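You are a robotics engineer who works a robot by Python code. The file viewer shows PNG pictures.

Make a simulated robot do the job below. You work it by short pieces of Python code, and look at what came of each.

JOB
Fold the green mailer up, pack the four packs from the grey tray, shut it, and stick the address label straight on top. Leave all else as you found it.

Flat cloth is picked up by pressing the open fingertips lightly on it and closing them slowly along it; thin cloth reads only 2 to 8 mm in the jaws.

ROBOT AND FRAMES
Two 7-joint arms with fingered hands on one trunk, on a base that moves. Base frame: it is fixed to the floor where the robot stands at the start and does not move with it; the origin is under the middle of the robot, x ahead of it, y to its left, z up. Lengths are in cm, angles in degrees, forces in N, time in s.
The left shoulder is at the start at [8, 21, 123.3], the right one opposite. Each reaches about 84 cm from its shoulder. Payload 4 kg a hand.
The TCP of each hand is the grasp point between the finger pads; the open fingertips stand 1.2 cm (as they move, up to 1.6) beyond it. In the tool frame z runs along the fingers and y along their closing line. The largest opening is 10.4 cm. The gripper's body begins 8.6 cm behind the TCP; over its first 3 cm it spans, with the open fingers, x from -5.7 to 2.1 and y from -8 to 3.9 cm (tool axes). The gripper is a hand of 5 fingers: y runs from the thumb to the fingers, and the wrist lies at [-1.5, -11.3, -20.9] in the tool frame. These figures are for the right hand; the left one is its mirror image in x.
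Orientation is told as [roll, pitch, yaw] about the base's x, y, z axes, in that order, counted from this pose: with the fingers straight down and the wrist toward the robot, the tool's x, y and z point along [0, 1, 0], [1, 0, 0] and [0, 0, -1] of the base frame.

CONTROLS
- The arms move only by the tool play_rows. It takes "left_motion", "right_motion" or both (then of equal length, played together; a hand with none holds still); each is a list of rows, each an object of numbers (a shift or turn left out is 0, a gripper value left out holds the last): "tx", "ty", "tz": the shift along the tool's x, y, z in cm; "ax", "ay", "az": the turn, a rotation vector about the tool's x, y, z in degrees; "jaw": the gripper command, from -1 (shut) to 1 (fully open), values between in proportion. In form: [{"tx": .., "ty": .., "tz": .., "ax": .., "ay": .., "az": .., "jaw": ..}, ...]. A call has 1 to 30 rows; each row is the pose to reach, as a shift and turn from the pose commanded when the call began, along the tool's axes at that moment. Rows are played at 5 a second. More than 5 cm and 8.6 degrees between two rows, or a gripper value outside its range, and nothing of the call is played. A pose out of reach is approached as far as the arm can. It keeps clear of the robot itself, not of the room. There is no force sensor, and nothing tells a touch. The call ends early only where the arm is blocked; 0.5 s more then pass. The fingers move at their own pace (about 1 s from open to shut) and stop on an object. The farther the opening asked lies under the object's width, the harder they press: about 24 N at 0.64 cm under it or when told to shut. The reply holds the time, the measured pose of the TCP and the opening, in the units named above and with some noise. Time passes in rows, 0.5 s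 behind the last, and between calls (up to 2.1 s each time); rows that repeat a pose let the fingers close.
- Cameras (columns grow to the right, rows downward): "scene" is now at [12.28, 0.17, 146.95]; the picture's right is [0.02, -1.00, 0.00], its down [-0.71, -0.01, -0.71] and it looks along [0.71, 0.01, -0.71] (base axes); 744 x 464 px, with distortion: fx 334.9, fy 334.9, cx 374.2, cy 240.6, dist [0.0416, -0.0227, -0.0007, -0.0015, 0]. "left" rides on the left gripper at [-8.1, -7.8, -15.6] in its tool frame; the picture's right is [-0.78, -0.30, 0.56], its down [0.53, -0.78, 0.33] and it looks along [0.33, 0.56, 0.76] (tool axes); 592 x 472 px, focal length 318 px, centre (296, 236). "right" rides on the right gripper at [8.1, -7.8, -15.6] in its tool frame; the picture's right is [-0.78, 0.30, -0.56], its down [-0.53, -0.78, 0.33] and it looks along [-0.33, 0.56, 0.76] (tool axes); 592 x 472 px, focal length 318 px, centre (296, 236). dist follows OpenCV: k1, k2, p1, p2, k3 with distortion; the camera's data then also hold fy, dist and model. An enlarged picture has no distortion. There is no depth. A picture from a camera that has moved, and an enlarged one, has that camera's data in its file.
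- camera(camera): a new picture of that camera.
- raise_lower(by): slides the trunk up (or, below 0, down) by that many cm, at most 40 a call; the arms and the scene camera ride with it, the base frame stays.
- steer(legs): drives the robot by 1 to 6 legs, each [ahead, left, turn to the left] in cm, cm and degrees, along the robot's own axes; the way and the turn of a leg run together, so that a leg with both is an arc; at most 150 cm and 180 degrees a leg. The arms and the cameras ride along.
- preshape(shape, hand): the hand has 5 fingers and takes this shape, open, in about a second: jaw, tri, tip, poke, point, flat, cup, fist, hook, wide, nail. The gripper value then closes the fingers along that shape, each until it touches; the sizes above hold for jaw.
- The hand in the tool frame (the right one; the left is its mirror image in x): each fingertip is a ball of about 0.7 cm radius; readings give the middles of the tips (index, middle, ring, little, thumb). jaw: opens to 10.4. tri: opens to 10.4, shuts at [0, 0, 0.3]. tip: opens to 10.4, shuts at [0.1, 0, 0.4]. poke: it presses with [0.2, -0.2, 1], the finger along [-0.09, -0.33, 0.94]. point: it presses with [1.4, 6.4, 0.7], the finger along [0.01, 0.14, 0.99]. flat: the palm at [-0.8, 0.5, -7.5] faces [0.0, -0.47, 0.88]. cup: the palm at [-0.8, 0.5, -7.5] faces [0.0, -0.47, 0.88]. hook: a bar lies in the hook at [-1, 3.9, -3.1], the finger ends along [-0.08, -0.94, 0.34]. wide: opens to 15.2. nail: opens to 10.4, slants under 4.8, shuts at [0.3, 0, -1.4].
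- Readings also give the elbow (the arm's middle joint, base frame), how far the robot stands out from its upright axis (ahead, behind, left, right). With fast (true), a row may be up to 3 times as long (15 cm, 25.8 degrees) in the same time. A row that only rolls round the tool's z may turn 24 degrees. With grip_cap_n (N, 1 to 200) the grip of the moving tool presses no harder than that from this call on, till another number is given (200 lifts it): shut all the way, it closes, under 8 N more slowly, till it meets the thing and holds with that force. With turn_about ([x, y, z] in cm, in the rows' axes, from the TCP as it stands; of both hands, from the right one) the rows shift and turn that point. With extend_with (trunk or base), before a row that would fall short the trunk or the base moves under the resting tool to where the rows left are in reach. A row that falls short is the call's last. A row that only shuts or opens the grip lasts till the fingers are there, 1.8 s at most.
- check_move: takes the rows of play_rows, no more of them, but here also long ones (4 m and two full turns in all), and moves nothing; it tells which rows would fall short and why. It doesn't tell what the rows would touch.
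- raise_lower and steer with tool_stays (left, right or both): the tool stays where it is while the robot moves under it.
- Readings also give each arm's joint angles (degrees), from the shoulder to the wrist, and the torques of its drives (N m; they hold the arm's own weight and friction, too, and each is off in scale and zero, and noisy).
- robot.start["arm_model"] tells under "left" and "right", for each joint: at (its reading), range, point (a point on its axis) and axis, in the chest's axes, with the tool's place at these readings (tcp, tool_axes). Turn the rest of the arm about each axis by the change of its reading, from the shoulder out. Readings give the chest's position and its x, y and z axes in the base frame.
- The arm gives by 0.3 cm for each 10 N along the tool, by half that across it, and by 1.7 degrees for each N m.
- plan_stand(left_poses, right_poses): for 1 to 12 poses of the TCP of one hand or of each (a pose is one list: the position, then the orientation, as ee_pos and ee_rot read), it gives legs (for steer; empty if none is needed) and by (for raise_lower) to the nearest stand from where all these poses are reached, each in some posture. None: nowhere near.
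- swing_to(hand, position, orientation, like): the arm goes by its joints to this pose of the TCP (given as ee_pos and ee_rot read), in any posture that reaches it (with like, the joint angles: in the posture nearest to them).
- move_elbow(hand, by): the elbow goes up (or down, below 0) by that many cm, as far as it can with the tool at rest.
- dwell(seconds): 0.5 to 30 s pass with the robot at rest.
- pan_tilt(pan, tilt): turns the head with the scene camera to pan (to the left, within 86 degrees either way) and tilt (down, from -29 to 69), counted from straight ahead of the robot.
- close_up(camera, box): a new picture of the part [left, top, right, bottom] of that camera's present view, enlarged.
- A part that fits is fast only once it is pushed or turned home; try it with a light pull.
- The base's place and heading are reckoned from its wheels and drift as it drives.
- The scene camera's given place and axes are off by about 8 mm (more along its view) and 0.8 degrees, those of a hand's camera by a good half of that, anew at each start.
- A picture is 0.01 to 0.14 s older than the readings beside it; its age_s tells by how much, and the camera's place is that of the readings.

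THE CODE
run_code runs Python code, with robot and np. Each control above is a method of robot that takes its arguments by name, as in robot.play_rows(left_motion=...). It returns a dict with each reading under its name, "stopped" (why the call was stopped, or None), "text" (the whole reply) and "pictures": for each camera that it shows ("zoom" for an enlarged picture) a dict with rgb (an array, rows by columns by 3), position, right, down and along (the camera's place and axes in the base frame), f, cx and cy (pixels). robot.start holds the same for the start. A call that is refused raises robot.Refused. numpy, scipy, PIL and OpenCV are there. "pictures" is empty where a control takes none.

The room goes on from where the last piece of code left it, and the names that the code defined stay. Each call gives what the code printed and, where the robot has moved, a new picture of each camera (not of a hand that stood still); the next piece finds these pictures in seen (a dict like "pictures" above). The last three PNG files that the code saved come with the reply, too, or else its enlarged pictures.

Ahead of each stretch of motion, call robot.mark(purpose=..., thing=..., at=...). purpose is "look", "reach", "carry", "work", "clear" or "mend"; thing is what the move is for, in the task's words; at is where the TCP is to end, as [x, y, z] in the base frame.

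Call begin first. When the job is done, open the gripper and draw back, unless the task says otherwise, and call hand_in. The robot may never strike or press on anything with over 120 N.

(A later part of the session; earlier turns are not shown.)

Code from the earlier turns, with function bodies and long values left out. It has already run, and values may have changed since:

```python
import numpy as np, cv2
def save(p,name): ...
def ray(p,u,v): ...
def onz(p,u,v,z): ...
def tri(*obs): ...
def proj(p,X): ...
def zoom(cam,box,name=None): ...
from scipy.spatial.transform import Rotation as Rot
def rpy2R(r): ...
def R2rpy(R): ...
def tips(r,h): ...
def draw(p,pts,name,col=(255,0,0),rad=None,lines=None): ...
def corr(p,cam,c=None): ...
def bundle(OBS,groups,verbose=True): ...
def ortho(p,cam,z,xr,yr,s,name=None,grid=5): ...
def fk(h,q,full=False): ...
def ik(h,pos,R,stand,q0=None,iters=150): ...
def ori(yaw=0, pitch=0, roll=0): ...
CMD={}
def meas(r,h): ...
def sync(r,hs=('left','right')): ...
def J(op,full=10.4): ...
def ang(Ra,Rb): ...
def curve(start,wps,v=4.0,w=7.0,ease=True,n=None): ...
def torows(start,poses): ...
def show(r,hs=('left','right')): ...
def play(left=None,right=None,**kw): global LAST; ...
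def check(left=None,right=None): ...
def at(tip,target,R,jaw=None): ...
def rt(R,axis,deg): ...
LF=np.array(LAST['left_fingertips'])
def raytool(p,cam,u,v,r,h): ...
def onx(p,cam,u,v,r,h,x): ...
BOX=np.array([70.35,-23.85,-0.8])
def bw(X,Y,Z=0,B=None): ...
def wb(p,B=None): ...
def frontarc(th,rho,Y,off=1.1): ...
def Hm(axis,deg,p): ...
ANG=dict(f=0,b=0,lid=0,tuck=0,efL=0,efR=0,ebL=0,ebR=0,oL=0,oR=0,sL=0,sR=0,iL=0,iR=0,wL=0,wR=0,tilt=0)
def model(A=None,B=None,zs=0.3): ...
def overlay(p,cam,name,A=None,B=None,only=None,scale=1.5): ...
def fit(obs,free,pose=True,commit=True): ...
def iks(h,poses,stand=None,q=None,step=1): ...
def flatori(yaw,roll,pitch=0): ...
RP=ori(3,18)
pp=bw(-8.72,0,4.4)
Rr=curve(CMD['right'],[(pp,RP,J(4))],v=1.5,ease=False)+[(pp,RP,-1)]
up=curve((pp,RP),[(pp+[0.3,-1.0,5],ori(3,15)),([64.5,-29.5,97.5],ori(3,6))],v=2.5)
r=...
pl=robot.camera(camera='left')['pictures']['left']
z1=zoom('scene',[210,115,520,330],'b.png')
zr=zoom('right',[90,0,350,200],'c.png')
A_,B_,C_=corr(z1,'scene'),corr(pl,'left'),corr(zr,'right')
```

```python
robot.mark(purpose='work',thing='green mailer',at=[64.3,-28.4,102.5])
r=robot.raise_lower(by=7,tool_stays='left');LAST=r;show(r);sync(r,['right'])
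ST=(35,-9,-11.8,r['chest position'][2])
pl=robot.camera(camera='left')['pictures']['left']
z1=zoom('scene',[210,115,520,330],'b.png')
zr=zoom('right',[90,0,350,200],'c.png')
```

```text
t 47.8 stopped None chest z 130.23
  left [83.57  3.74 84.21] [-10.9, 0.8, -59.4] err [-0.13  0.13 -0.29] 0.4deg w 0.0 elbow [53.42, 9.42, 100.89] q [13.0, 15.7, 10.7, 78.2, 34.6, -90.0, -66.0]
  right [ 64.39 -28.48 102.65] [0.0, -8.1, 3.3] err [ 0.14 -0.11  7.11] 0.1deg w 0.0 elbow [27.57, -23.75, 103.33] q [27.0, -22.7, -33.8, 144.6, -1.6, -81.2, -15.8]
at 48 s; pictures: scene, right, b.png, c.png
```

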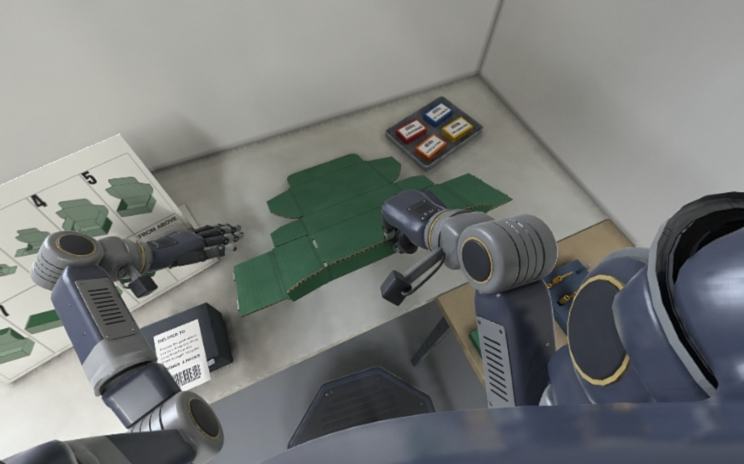

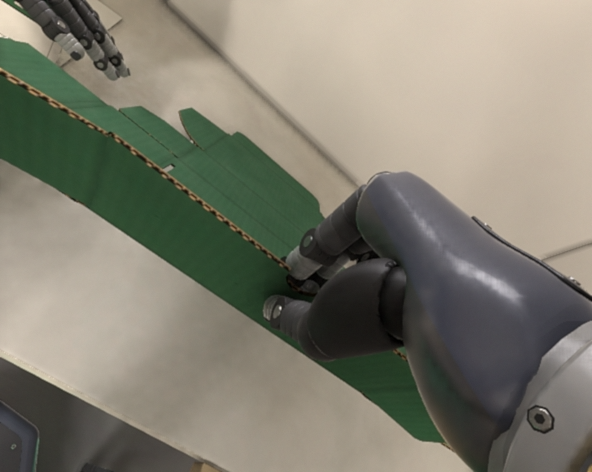

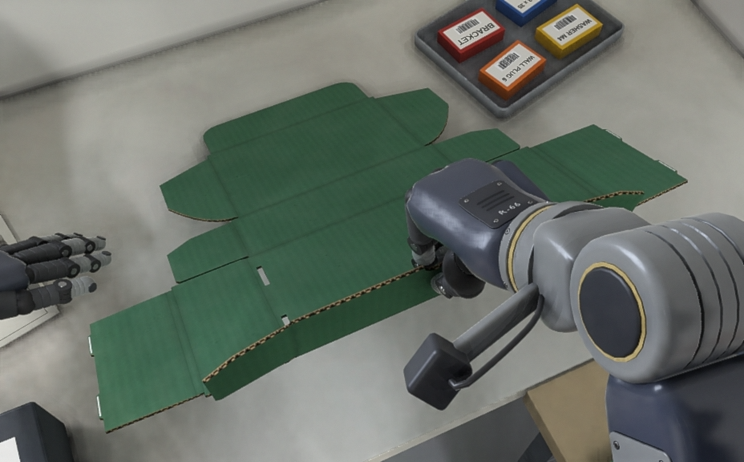

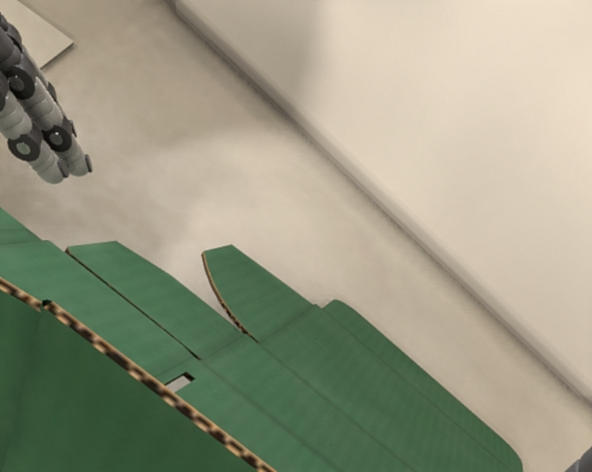

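```python
A_,C_=corr(z1,'scene'),corr(zr,'right')
print('wing far corner',tri((A_,161,185),(C_,232,244)))
print('wing near corner',tri((A_,168,208),(C_,204,252)))
print('lid root',tri((A_,238,216),(C_,257,341)))
print('ear low',tri((A_,177,283),(C_,68,249)),'ear top',tri((A_,168,255),(C_,116,241)))
print('base back-left',tri((A_,248,257),(C_,200,358)))
save(pl,'a.png')
for y,ro in ((-65,0),(-70,5)): print(y,ro,R2rpy(flatori(y,ro)),'\n',(LF-LF[4])@flatori(y,ro).T, flatori(y,ro)@(np.array([1.5,-11.3,-20.9])-LF[4]),flatori(y,ro)@(np.array([-8.1,-7.8,-15.6])-LF[4]))
```

```text
wing far corner (array([ 94.98, -12.84,  84.45]), [0.22, 0.22])
wing near corner (array([ 90.66, -12.55,  86.1 ]), [0.16, 0.16])
lid root (array([ 84.61, -18.33,  88.73]), [0.22, 0.22])
ear low (array([ 78.65, -10.61,  91.79]), [0.05, 0.05]) ear top (array([ 82.9 , -10.75,  89.88]), [0.16, 0.16])
base back-left (array([ 78.09, -17.27,  91.86]), [0.09, 0.09])
-65 0 [  0.   0. -65.] 
 [[ 4.36 -2.38 -2.25]
 [ 6.69 -2.43 -2.77]
 [ 8.47 -0.72 -2.23]
 [ 9.44  2.42 -1.43]
 [ 0.    0.    0.  ]] [-2.06 17.67 16.23] [-9.28 10.44 10.93]
-70 5 [  4.41   0.09 -72.35] 
 [[ 4.18 -2.86 -2.02]
 [ 6.52 -3.2  -2.38]
 [ 8.45 -1.75 -1.66]
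 [ 9.75  1.21 -0.69]
 [ 0.    0.    0.  ]] [-0.98 17.37 16.64] [-8.65 11.27 10.61]
at 48 s; pictures: a.png
```

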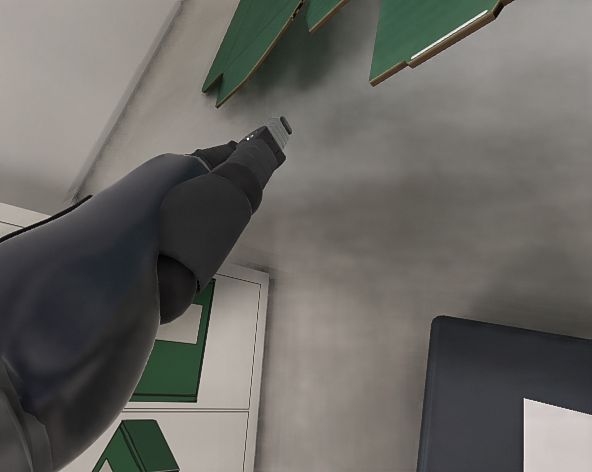

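```python
sync(r,['left'])
LF=np.array(r['left_fingertips']);LT=LF[4]
RU=flatori(-72,-8)
print((LF-LT)@RU.T, RU@(np.array([1.5,-11.3,-20.9])-LT),RU@(np.array([-8.1,-7.8,-15.6])-LT))
L=curve(CMD['left'],[at(LT,[85.3,-9.3,84.8],flatori(-69,-10)),at(LT,[89.8,-15.4,84.5],RU)],v=2.2)
check(left=L);iks('left',L,step=2)
robot.mark(purpose='reach',thing='green mailer lid',at=list(L[-1][0]))
r=play(left=L);print(tips(r,'left'))
```

```text
[[ 3.66 -2.55 -2.96]
 [ 6.19 -2.9  -3.44]
 [ 7.9  -1.24 -3.25]
 [ 9.09  1.79 -2.6 ]
 [ 0.    0.    0.  ]] [ 0.62 18.35 15.48] [-7.54 11.35 11.38]
every row is in reach
left fingertips at the last pose, as now bent (base frame): [[93.6, -18.1, 81.7], [96.0, -18.4, 81.2], [97.7, -16.7, 81.4], [98.9, -13.7, 82.1], [89.8, -15.5, 84.7]]
[83.64  3.12 83.58] q [ 17.  15.   4.  77.  36. -88. -66.] e 0.0 elb [ 53.  10. 101.] wrist [ 83.  15. 104.]
[84.35  0.33 81.04] q [ 17.  16.  -1.  71.  38. -81. -66.] e 0.0 elb [ 54.  11. 101.] wrist [ 84.  13. 101.]
[85.64 -2.71 79.6 ] q [ 16.  19.  -7.  65.  39. -75. -66.] e 0.0 elb [ 55.  11. 101.] wrist [ 85.   9. 100.]
[87.62 -5.72 79.44] q [ 14.  24. -11.  59.  41. -71. -64.] e 0.0 elb [ 57.  11. 102.] wrist [ 87.   6. 100.]
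[90.18 -8.38 79.38] q [ 11.  30. -15.  50.  44. -67. -64.] e 0.0 elb [ 61.  10. 103.] wrist [ 90.   4. 100.]
t 50.4 stopped None chest z 130.22
  left [90.79 -9.13 79.65] [-7.3, 0.3, -68.0] err [-0.02 -0.16  0.27] 0.4deg w 0.0 elbow [60.75, 7.17, 103.33] q [0.5, 31.5, 3.8, 48.4, 35.2, -69.3, -67.5]
[[ 93.49 -18.1   81.81]
 [ 96.03 -18.48  81.44]
 [ 97.72 -16.77  81.49]
 [ 98.97 -13.62  82.17]
 [ 89.83 -15.57  84.78]]
at 50 s; pictures: scene, left
```

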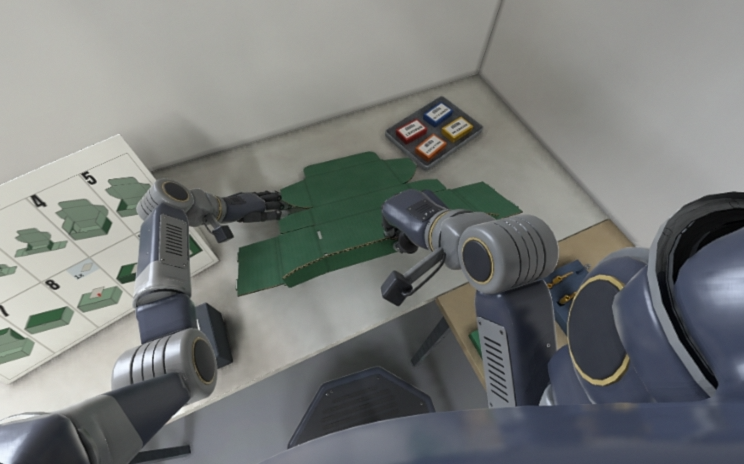

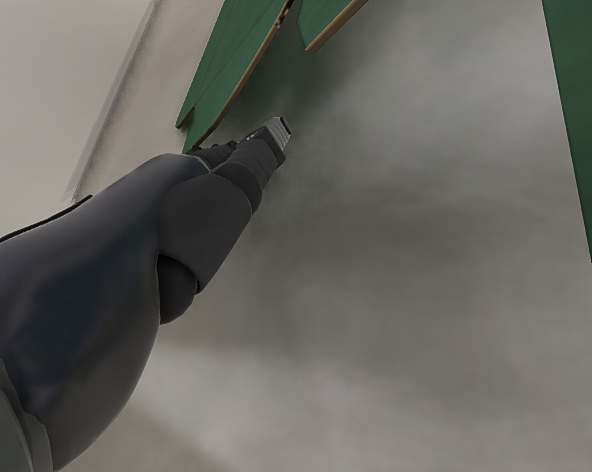

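```python
z1=zoom('scene',[225,135,385,255],'a.png')
zr=zoom('right',[60,0,380,240],'b.png')
zl_=zoom('left',[150,0,380,180],'c.png')
```

```text
at 50 s; pictures: a.png, b.png, c.png
```

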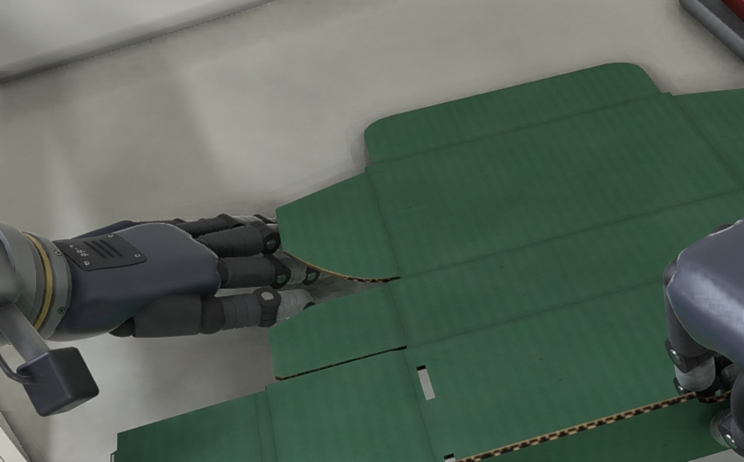

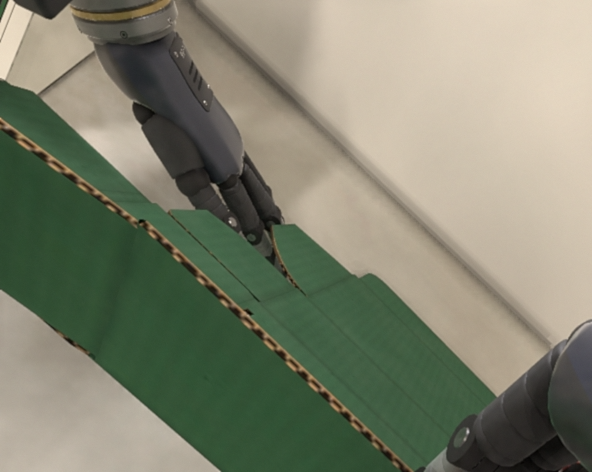

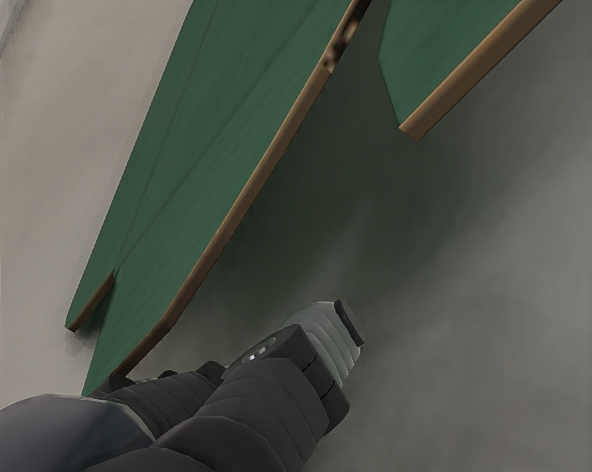

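```python
A_,B_,C_=corr(z1,'scene'),corr(zl_,'left'),corr(zr,'right')
print('wing far corner',tri((A_,276,209),(C_,295,224)))
print('wing near corner',tri((A_,282,249),(C_,273,226),(B_,163,322)))
print('lid root',tri((A_,399,277),(C_,304,293)))
print('ear low',tri((A_,275,375),(C_,169,211)),'ear top',tri((A_,270,329),(C_,207,210),(B_,400,126)))
print('base back-left',tri((A_,406,347),(C_,259,301)))
print('lid far left',tri((A_,365,169),(C_,357,276)))
print(r['right_fingertips'],r['right_ee_rot'])
```

```text
wing far corner (array([ 97.19, -16.88,  84.05]), [0.17, 0.17])
wing near corner (array([ 92.52, -16.07,  86.25]), [0.13, 0.17, 0.05])
lid root (array([ 85.67, -20.98,  88.9 ]), [0.22, 0.22])
ear low (array([ 81.27, -12.63,  91.53]), [0.17, 0.17]) ear top (array([ 85.47, -13.34,  89.59]), [0.2, 0.22, 0.11])
base back-left (array([ 79.59, -19.28,  91.75]), [0.14, 0.14])
lid far left (array([ 98.85, -23.41,  82.53]), [0.01, 0.01])
[[0.61, 0.43, 0.52], [-1.16, 0.37, 0.29], [-2.66, -0.1, 0.05], [-4.19, 0.06, -1.2], [0.15, -0.91, 0.32]] [0.0, -8.2, 3.2]
at 50 s; pictures: none, as the robot has not moved
```

```python
RU2=flatori(-80,-13,5)
print(R2rpy(RU2),(LF-LT)@RU2.T, RU2@(np.array([1.5,-11.3,-20.9])-LT),RU2@(np.array([-8.1,-7.8,-15.6])-LT))
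L=curve(CMD['left'],[at(LT,[87.8,-16,84.2],flatori(-76,-11,4)),at(LT,[87.8,-20.3,84.2],RU2)],v=1.5)
robot.mark(purpose='mend',thing='green mailer lid',at=list(L[-1][0]))
r=play(left=L);print(tips(r,'left'))
z1=zoom('scene',[225,135,385,255],'a.png')
zr=zoom('right',[60,0,380,240],'b.png')
```

```text
[-11.98  -4.36 -73.9 ] [[ 3.21 -3.2  -2.85]
 [ 5.66 -3.86 -3.42]
 [ 7.52 -2.37 -3.49]
 [ 9.04  0.56 -3.23]
 [ 0.    0.    0.  ]] [ 3.35 19.65 13.39] [-5.69 13.16 10.48]
t 52.4 stopped None chest z 130.22
  left [ 89.18 -14.78  78.46] [-12.0, -4.1, -73.5] err [ 0.05 -0.23  0.08] 0.5deg w 0.0 elbow [62.33, 5.39, 104.77] q [-3.8, 35.8, 4.5, 37.3, 42.3, -67.4, -73.1]
[[ 91.21 -23.85  81.47]
 [ 93.47 -24.36  81.  ]
 [ 95.44 -22.87  80.74]
 [ 96.99 -19.93  81.11]
 [ 87.9  -20.56  84.26]]
at 52 s; pictures: scene, left, a.png, b.png
```

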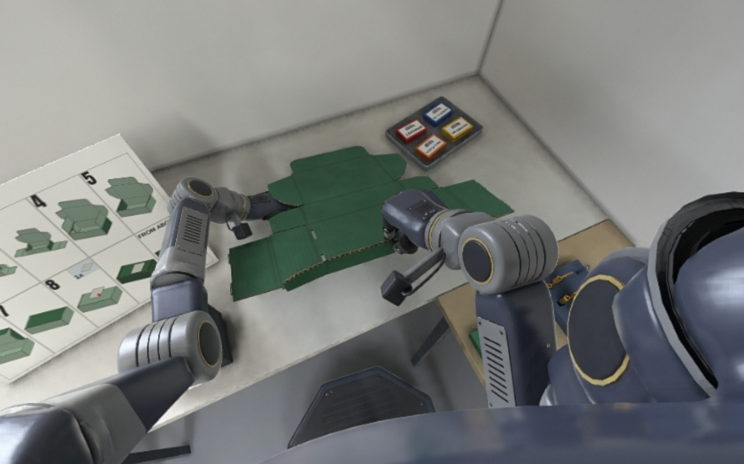

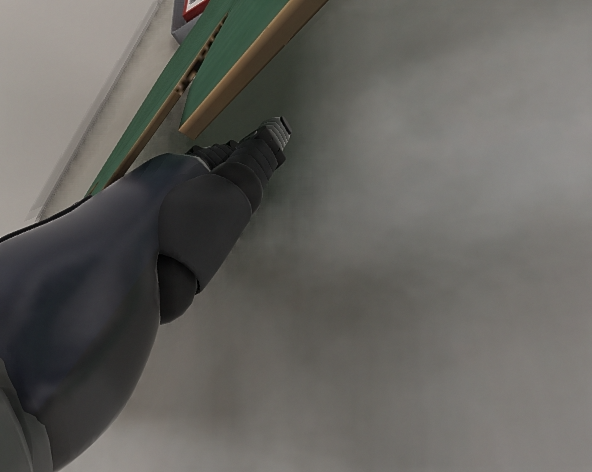

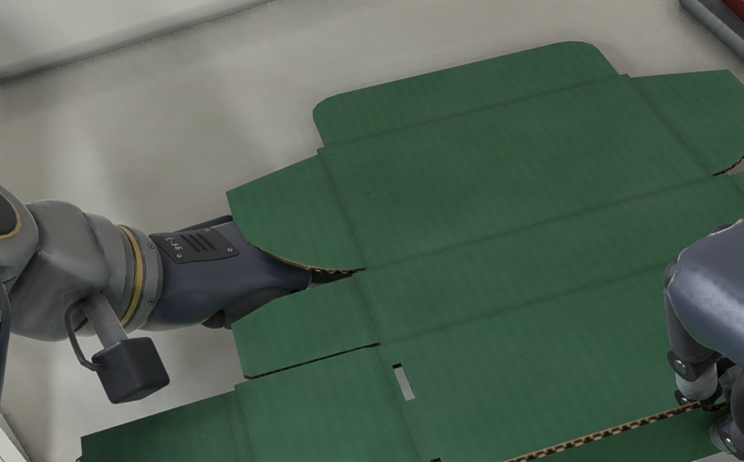

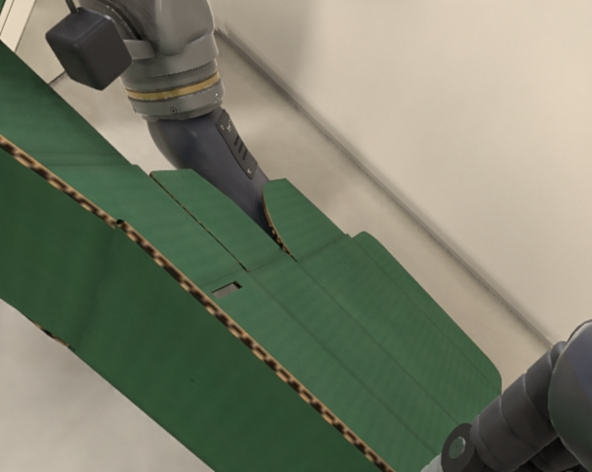

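```python
A_,C_=corr(z1,'scene'),corr(zr,'right')
print('wing far corner',tri((A_,227,192),(C_,285,179)))
print('wing near corner',tri((A_,238,232),(C_,266,182)))
print('lid root',tri((A_,364,269),(C_,296,259)))
print('ear low',tri((A_,245,375),(C_,152,172)),'ear top',tri((A_,232,324),(C_,191,170)))
print('base back-left',tri((A_,379,344),(C_,246,270)))
print('lid far left',tri((A_,318,150),(C_,347,236)))
print(LAST['right_ee_pos'],CMD['right'][0])
```

```text
wing far corner (array([ 97.59, -14.58,  86.75]), [0.16, 0.16])
wing near corner (array([ 93.13, -14.19,  88.55]), [0.07, 0.07])
lid root (array([ 85.94, -19.38,  90.63]), [0.09, 0.09])
ear low (array([ 80.87, -11.4 ,  93.42]), [0.07, 0.07]) ear top (array([ 85.22, -11.77,  91.6 ]), [0.12, 0.12])
base back-left (array([ 79.51, -18.  ,  93.24]), [0.11, 0.11])
lid far left (array([ 99.83, -20.93,  84.72]), [0.09, 0.09])
[64.39, -28.31, 102.65] [ 64.39 -28.48 102.65]
at 52 s; pictures: none, as the robot has not moved
```

```python
robot.mark(purpose='carry',thing='green mailer',at=[61.2,-29,84.6])
dn=curve(CMD['right'],[([62.5,-28.8,92],ori(1,14)),([61.2,-29,84.7],ori(0,19))],v=3)
r=play(right=dn)
z1=zoom('scene',[225,135,525,335],'a.png')
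```

```text
t 55.2 stopped None chest z 130.2
  right [ 61.18 -28.97  84.7 ] [-0.2, -19.1, 0.0] err [-0.02  0.03  0.  ] 0.2deg w 0.0 elbow [15.26, -26.53, 111.33] q [0.6, -47.2, -4.0, 112.7, 31.8, -11.7, -39.3]
at 55 s; pictures: scene, right, a.png
```

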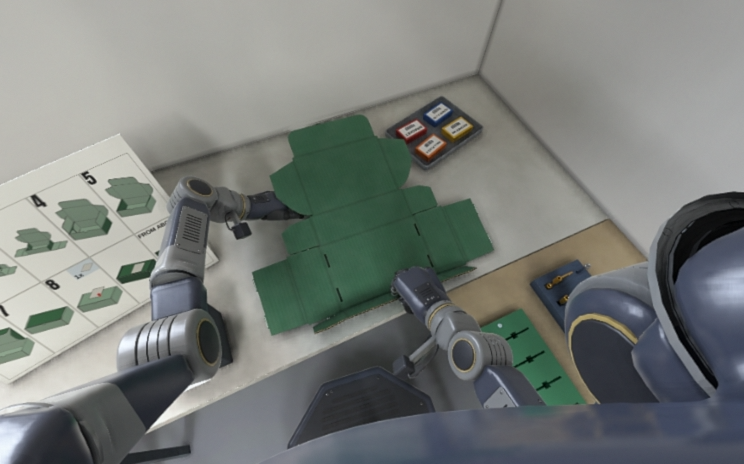

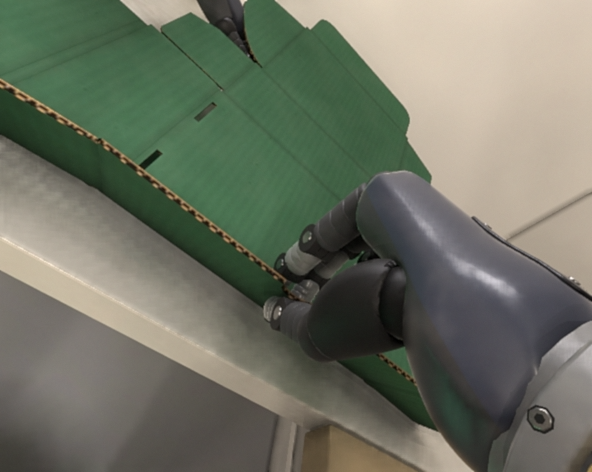

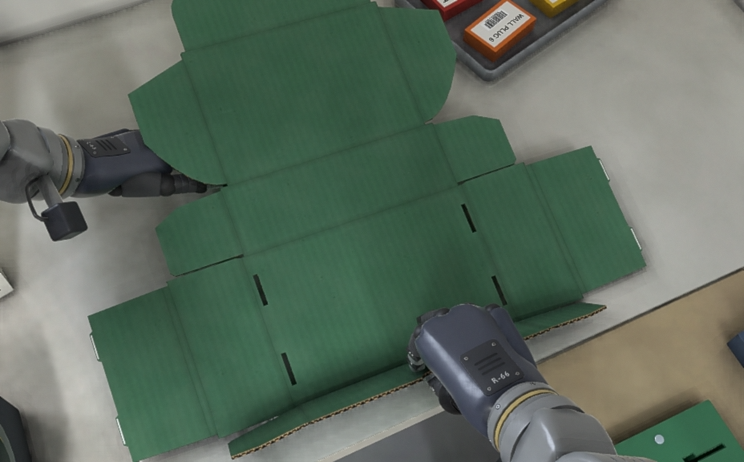

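```python
import inspect
_m=model
ANG.update(tiltF=0,dz=0,rollx=0)
def model(A=None,B=None,zs=0.3):
    A={**ANG,**(A or {})};B=BOX if B is None else B
    Pn=_m(A,[0,0,0],zs)
    T=Hm([0,-1,0],A['tiltF'],[-7.35,0,80])@Hm([1,0,0],A['rollx'],[0,0,80])
    W=np.eye(4);W[:3,:3]=Rot.from_euler('z',B[2],degrees=True).as_matrix();W[:3,3]=[B[0],B[1],A['dz']];T=W@T
    return {k:v@T[:3,:3].T+T[:3,3] for k,v in Pn.items()}
pr=seen['right'];BOX[:]=[69.5,-29,-3];ANG['tiltF']=15
fit([(z1,'scene',243,256,'base',1),(z1,'scene',458,184,'base',2),(z1,'scene',88,317,'iL',10),(z1,'scene',591,146,'iR',10),(z1,'scene',646,266,'iR',1),(z1,'scene',129,95,'wL',4),(z1,'scene',226,185,'wL',0),(z1,'scene',438,10,'wR',4),(z1,'scene',232,458,'efL',2),(z1,'scene',606,307,'efR',2),
(pr,'right',222,91,'base',1),(pr,'right',260,66,'wL',0),(pr,'right',101,142,'f',1)],['tiltF','f','b','lid','wL','rollx','dz'])
overlay(z1,'scene','a.png')
```

```text
BOX [ 70.42 -29.5   -6.07] {'tiltF': np.float64(15.7), 'f': np.float64(76.9), 'b': np.float64(0.2), 'lid': np.float64(-0.9), 'wL': np.float64(7.0), 'rollx': np.float64(0.8), 'dz': np.float64(0.4)} res cm [0.37 0.36 0.09 0.18 0.16 0.15 0.06 0.19 0.21 0.19 0.1  0.63 0.08]
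at 55 s; pictures: a.png
```

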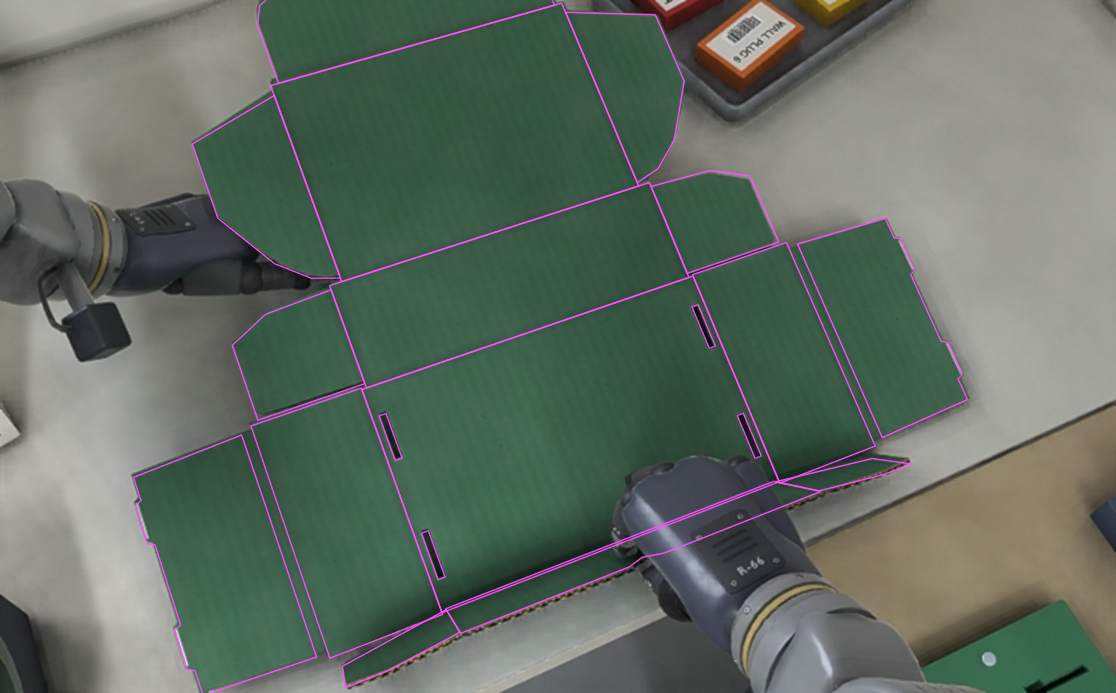

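```python
RH=ori(5,2)
hp=bw(-3.3,6,0.95)
robot.mark(purpose='reach',thing='green mailer base',at=list(hp))
p_=CMD['right'][0]
Rr=[(p_,CMD['right'][1],J(3.5))]+curve(CMD['right'],[(p_+[-1.3,0.3,4.2],ori(0,17),J(3.5)),(bw(-5.5,4.5,9.3),ori(4,6),J(1.5)),(bw(-3.5,6,4.2),RH,J(1.5))],v=3,ease=False)
Rr+=[(bw(-3.4,6,z),RH) for z in (3.2,2.4,1.7,1.2,0.95)]
check(right=Rr)
r=play(right=Rr,grip_cap_n=200);print(tips(r,'right'),r['right_joint torques'])
z1=zoom('scene',[225,105,525,335],'a.png')
```

```text
every row is in reach
right fingertips at the last pose, as now bent (base frame): [[67.8, -22.4, 80.6], [67.9, -24.2, 80.8], [67.8, -25.9, 81.1], [68.0, -27.4, 82.2], [66.6, -23.2, 80.6]]
t 59.5 stopped None chest z 130.25
  right [ 67.68 -22.99  81.75] [-0.2, -2.7, 4.8] err [0.01 0.19 0.8 ] 0.8deg w 1.35 elbow [25.5, -23.6, 103.94] q [22.8, -26.4, -32.6, 104.8, -7.0, -43.1, -11.2]
[[ 68.69 -22.35  81.55]
 [ 68.97 -23.99  81.48]
 [ 69.42 -25.57  81.88]
 [ 69.73 -27.1   82.99]
 [ 66.15 -23.08  81.37]] [-0.58, -1.75, 1.19, 0.09, -0.34, -0.49, -0.14]
at 59 s; pictures: scene, right, a.png
```

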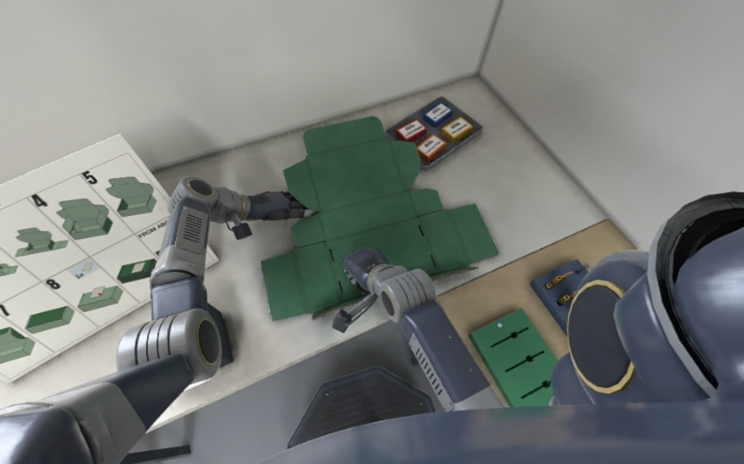

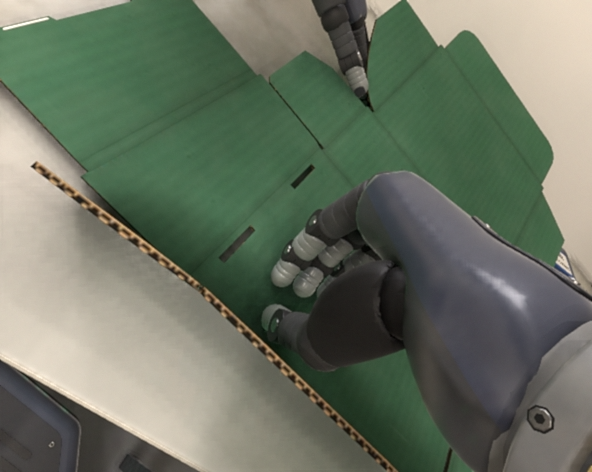

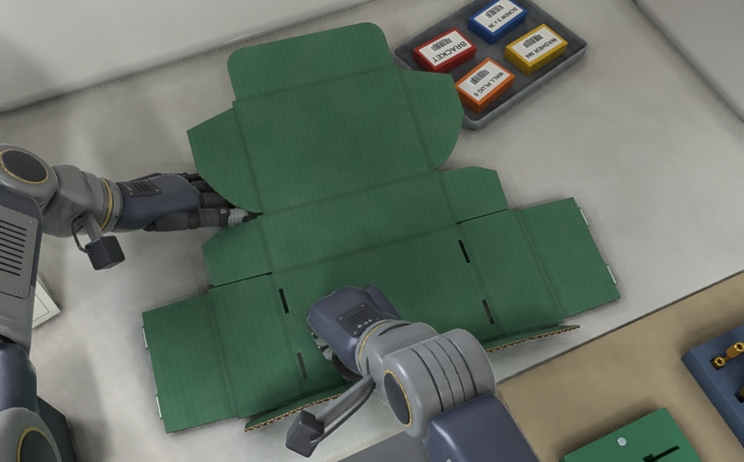

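```python
pr=seen['right'];ANG['dz']=0
fit([(z1,'scene',272,272,'base',1),(z1,'scene',456,221,'base',2),(z1,'scene',142,312,'iL',10),(z1,'scene',167,432,'iL',1),(z1,'scene',573,197,'iR',10),(z1,'scene',620,298,'iR',1),(z1,'scene',187,130,'wL',4),(z1,'scene',261,212,'wL',0),(z1,'scene',453,75,'wR',4),(z1,'scene',246,431,'efL',2),(z1,'scene',578,326,'efR',2),(z1,'scene',233,102,'lid',1),(z1,'scene',399,65,'lid',2),
(pr,'right',322,147,'base',1),(pr,'right',373,110,'wL',0),(pr,'right',201,288,'f',1),(pr,'right',403,1,'wL',4),(pr,'right',445,47,'lid',1),(pr,'right',303,51,'ebL',2)],['tiltF','f','b','lid','wL','rollx','dz'])
overlay(z1,'scene','a.png');overlay(pr,'right','b.png')
print([wb(t) for t in tips(r,'left')],[wb(t) for t in tips(r,'right')],r['left_joint torques'],r['left_fingertips'])
save(robot.camera(camera='left')['pictures']['left'],'c.png')
```

```text
BOX [ 71.2  -30.82 -10.69] {'tiltF': np.float64(6.7), 'f': np.float64(71.7), 'b': np.float64(7.3), 'lid': np.float64(4.2), 'wL': np.float64(9.5), 'rollx': np.float64(0.0), 'dz': np.float64(0.1)} res cm [0.24 0.47 0.11 0.03 0.13 0.15 0.13 0.31 0.34 0.21 0.39 0.11 0.16 0.11 0.32 0.16 0.02 0.45 0.31]
[array([17.99, 10.59,  1.54]), array([20.56, 10.49,  0.91]), array([22.08, 12.33,  0.74]), array([23.08, 15.53,  1.06]), array([14.34, 13.15,  4.25])] [array([-4.03,  7.86,  1.55]), array([-3.45,  6.31,  1.48]), array([-2.72,  4.83,  1.88]), array([-2.13,  3.39,  2.99]), array([-6.4 ,  6.67,  1.37])] [-0.47, 13.76, 0.85, 6.44, 1.72, -0.15, -0.04] [[-1.22, 9.43, -2.21], [1.13, 10.64, -1.98], [3.29, 9.67, -2.33], [5.47, 7.29, -3.3], [-3.9, 5.7, -4.69]]
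at 59 s; pictures: a.png, b.png, c.png
```

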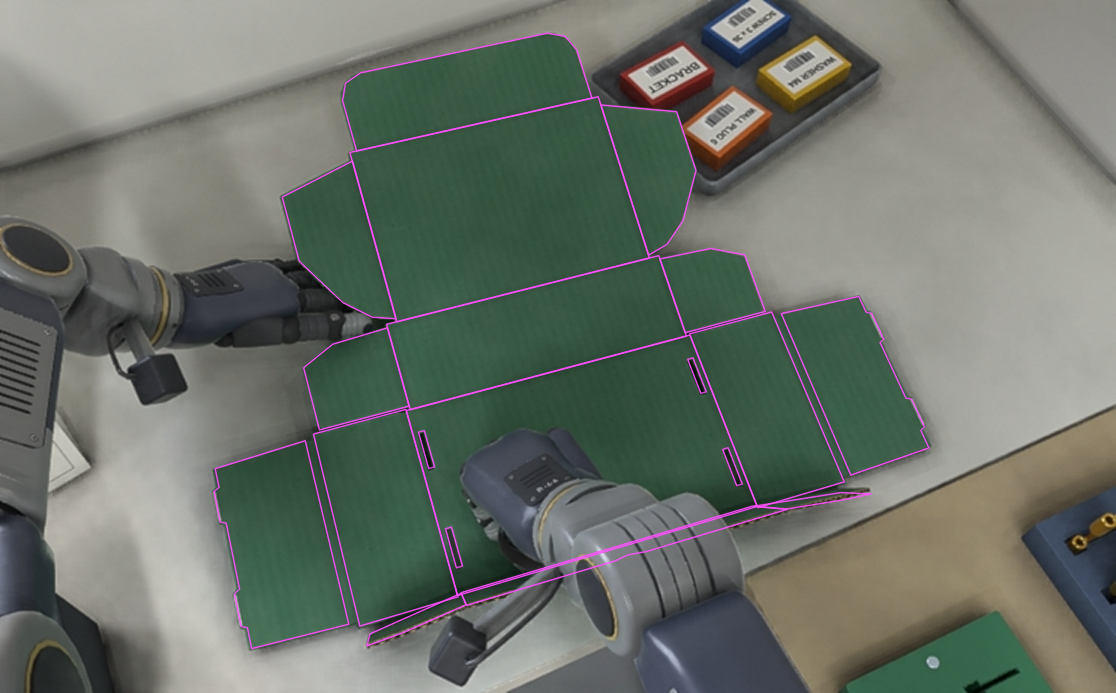

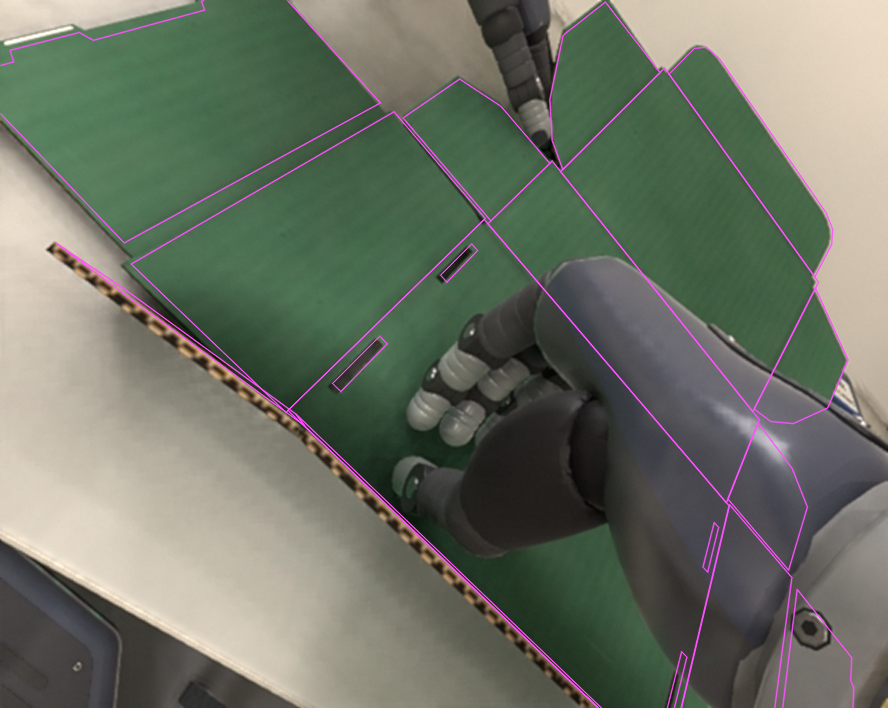

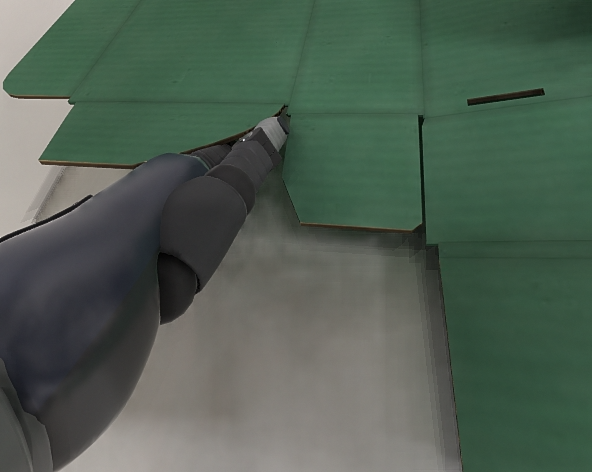

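```python
za=zoom('scene',[255,175,335,235]);draw(corr(za,'scene'),tips(r,'left'),'a.png',rad=0.7)
zb=zoom('right',[290,0,440,120]);draw(corr(zb,'right'),tips(r,'left'),'b.png',rad=0.7)
zc=zoom('left',[130,80,330,240]);draw(corr(zc,'left'),tips(r,'left'),'c.png',rad=0.7)
```

```text
at 59 s; pictures: a.png, b.png, c.png
```

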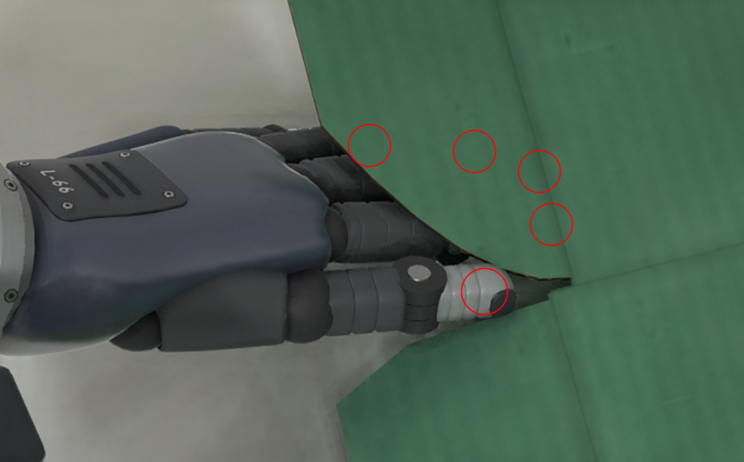

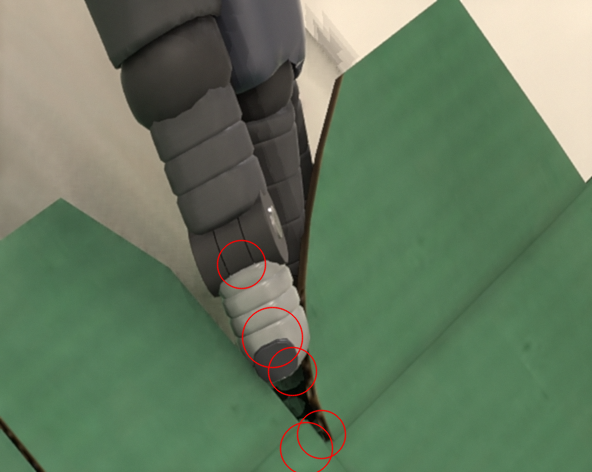

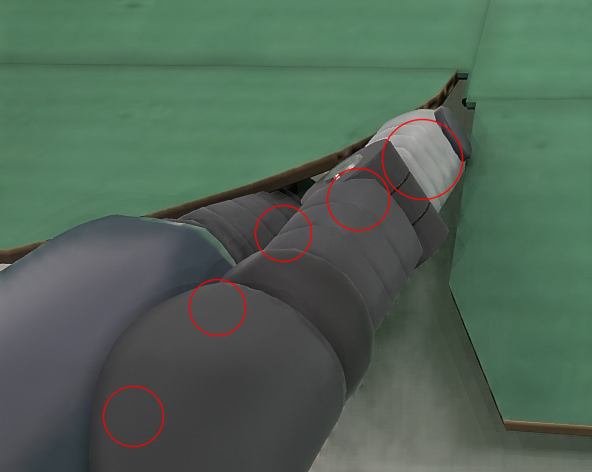

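```python
LI=np.array(r['left_fingertips'][0])
def backpol(th,rho,Y): t=np.radians(th);return bw(7.35+rho*np.cos(t),Y,0.15+rho*np.sin(t))
ths=[12,20,30,40,50,60,69,77,82]
L=[at(LI,backpol(t,np.interp(t,[7,50,82],[10.7,10.2,8]),np.interp(t,[7,40,82],[10.5,10,9.3])),flatori(np.interp(t,[7,82],[-80,-111]),-13,np.interp(t,[7,50],[5,5]))) for t in ths]
check(left=L);iks('left',L,step=2)
fin=[at(LI,backpol(t,6.2,9.5),flatori(y,ro,5)) for t,y,ro in ((85,-111,-13),(120,-108,-13),(148,-102,-5))];iks('left',fin)
robot.mark(purpose='work',thing='green mailer back wall',at=list(L[-1][0]))
r=play(left=L);print([wb(t) for t in tips(r,'left')],[wb(t) for t in tips(r,'right')],r['right_joint torques'])
pr=robot.camera(camera='right')['pictures']['right'];save(pr,'a.png')
z1=zoom('scene',[225,105,525,335],'b.png')
```

```text
every row is in reach
left fingertips at the last pose, as now bent (base frame): [[81.3, -23.4, 88.2], [83.1, -25.2, 87.6], [85.5, -24.8, 87.4], [88.3, -23.0, 87.8], [80.3, -19.0, 90.9]]
[ 89.06 -14.75  79.24] q [ -2.  37.   1.  36.  44. -69. -74.] e 0.0 elb [ 63.   6. 105.] wrist [92. -1. 98.]
[ 88.85 -14.65  82.24] q [ -0.  40.  -4.  38.  47. -76. -76.] e 0.0 elb [ 64.   6. 106.] wrist [ 93.  -1. 101.]
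[ 87.69 -14.55  84.84] q [  3.  41. -13.  41.  52. -83. -77.] e 0.0 elb [ 65.   8. 107.] wrist [ 94.  -2. 104.]
[ 85.57 -14.46  85.33] q [  6.  42. -24.  42.  59. -85. -79.] e 0.0 elb [ 66.   9. 107.] wrist [ 93.  -3. 105.]
[ 84.32 -14.54  84.95] q [  9.  43. -35.  41.  66. -85. -81.] e 0.0 elb [ 67.  10. 107.] wrist [ 93.  -4. 104.]
[ 83.79 -14.23  83.2 ] q [  0.  40. -11.  40.  50. -89. -87.] e 0.0 elb [ 65.   7. 106.] wrist [ 93.  -3. 102.]
[ 79.75 -13.41  82.39] q [  8.  30. -22.  55.  54. -87. -80.] e 0.0 elb [ 60.  10. 103.] wrist [ 88.  -2. 102.]
[ 77.58 -12.98  80.34] q [ 16.  19. -29.  66.  52. -80. -82.] e 0.0 elb [ 55.  11. 101.] wrist [ 83.  -1. 100.]
t 61.8 stopped None chest z 130.3
  left [ 84.58 -14.6   85.43] [-12.1, -5.0, -104.2] err [ 0.26 -0.06  0.48] 0.9deg w 0.0 elbow [64.44, 5.16, 106.3] q [-3.8, 40.8, -1.5, 42.0, 43.4, -92.6, -86.0]
[array([9.15, 8.75, 9.11]), array([11.02,  7.9 ,  8.05]), array([13.26,  8.72,  7.86]), array([15.74, 10.99,  8.14]), array([ 6.73, 13.62, 11.37])] [array([-2.94,  7.97,  1.16]), array([-2.75,  6.39,  1.22]), array([-2.55,  4.71,  1.73]), array([-1.94,  3.28,  2.84]), array([-6.31,  6.49,  1.23])] [-0.29, -1.16, -0.23, 1.2, -0.13, -0.06, 0.01]
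at 62 s; pictures: scene, left, a.png, b.png
```

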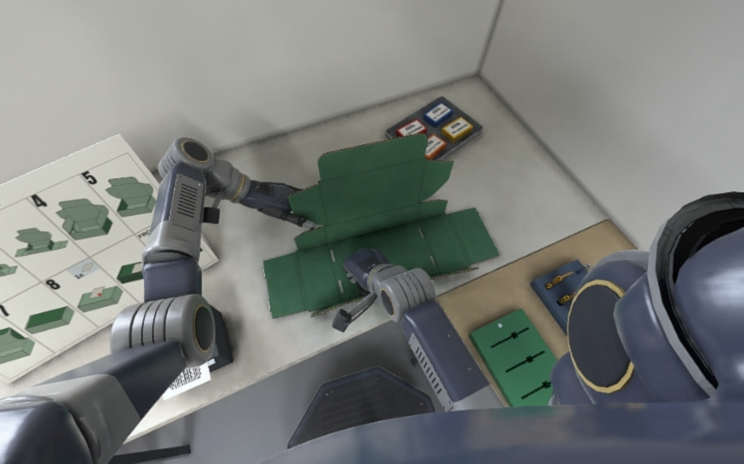

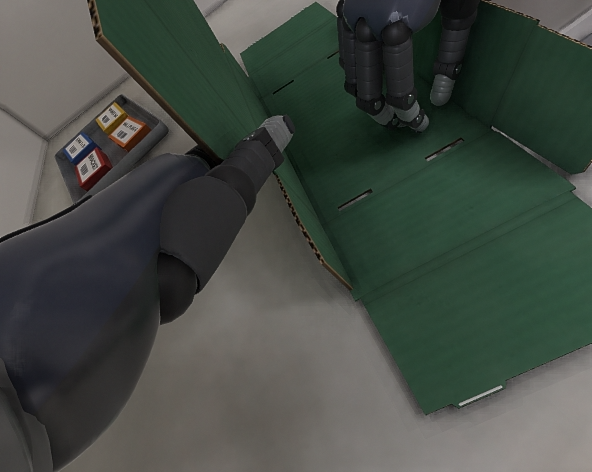

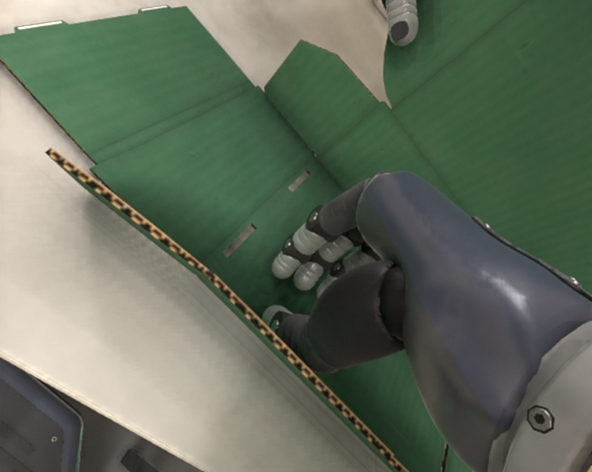

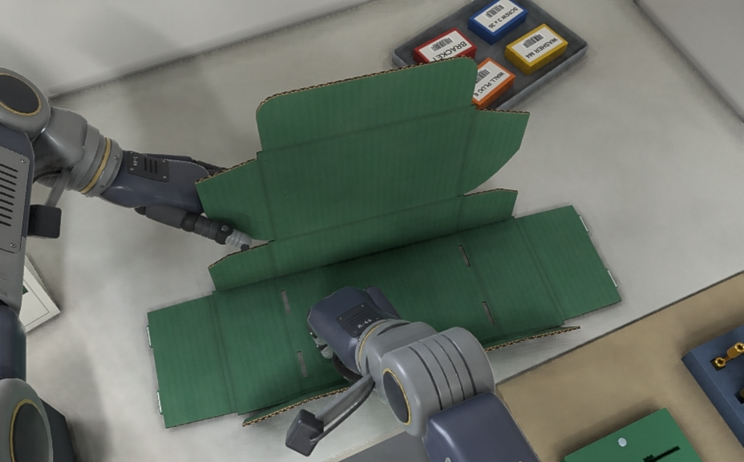

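```python
pl=seen['left'];ANG.update(b=85,tiltF=0,dz=0,rollx=0)
fit([(z1,'scene',147,313,'iL',10),(z1,'scene',165,428,'iL',1),(z1,'scene',571,205,'iR',10),(z1,'scene',621,301,'iR',1),(z1,'scene',196,183,'wL',4),(z1,'scene',272,240,'wL',0),(z1,'scene',529,113,'wR',4),(z1,'scene',244,425,'efL',2),(z1,'scene',578,327,'efR',2),(z1,'scene',257,153,'lid',1),(z1,'scene',476,108,'lid',2),(z1,'scene',517,191,'ebR',2),(z1,'scene',208,268,'ebL',2),
(pr,'right',316,155,'base',1),(pr,'right',391,107,'wL',0),(pr,'right',301,40,'ebL',2),(pr,'right',186,6,'iL',10),(pl,'left',427,414,'iL',10),(pl,'left',492,127,'base',0),(pl,'left',98,36,'wL',4)],['tiltF','f','b','lid','wL','ebL'])
overlay(z1,'scene','a.png');overlay(pr,'right','b.png');overlay(pl,'left','c.png')
print([wb(t) for t in tips(r,'left')],[wb(t) for t in tips(r,'right')],r['left_fingertips'])
```

```text
BOX [ 71.2  -30.91 -11.49] {'tiltF': np.float64(0.3), 'f': np.float64(69.6), 'b': np.float64(84.1), 'lid': np.float64(3.9), 'wL': np.float64(-8.1), 'ebL': np.float64(0.8)} res cm [0.16 0.23 0.11 0.14 0.15 0.25 0.12 0.21 0.22 0.29 0.2  0.05 0.08 0.07 0.18 0.14 0.25 0.04 0.28 0.09]
[array([9.  , 8.96, 9.11]), array([10.89,  8.14,  8.05]), array([13.11,  8.99,  7.86]), array([15.56, 11.29,  8.14]), array([ 6.52, 13.8 , 11.37])] [array([-3.07,  8.01,  1.16]), array([-2.86,  6.43,  1.22]), array([-2.64,  4.76,  1.73]), array([-2.01,  3.33,  2.84]), array([-6.42,  6.49,  1.23])] [[-0.98, 10.0, -2.67], [1.13, 10.64, -1.98], [3.29, 9.67, -2.33], [5.47, 7.29, -3.3], [-4.19, 5.5, -4.71]]
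at 62 s; pictures: a.png, b.png, c.png
```

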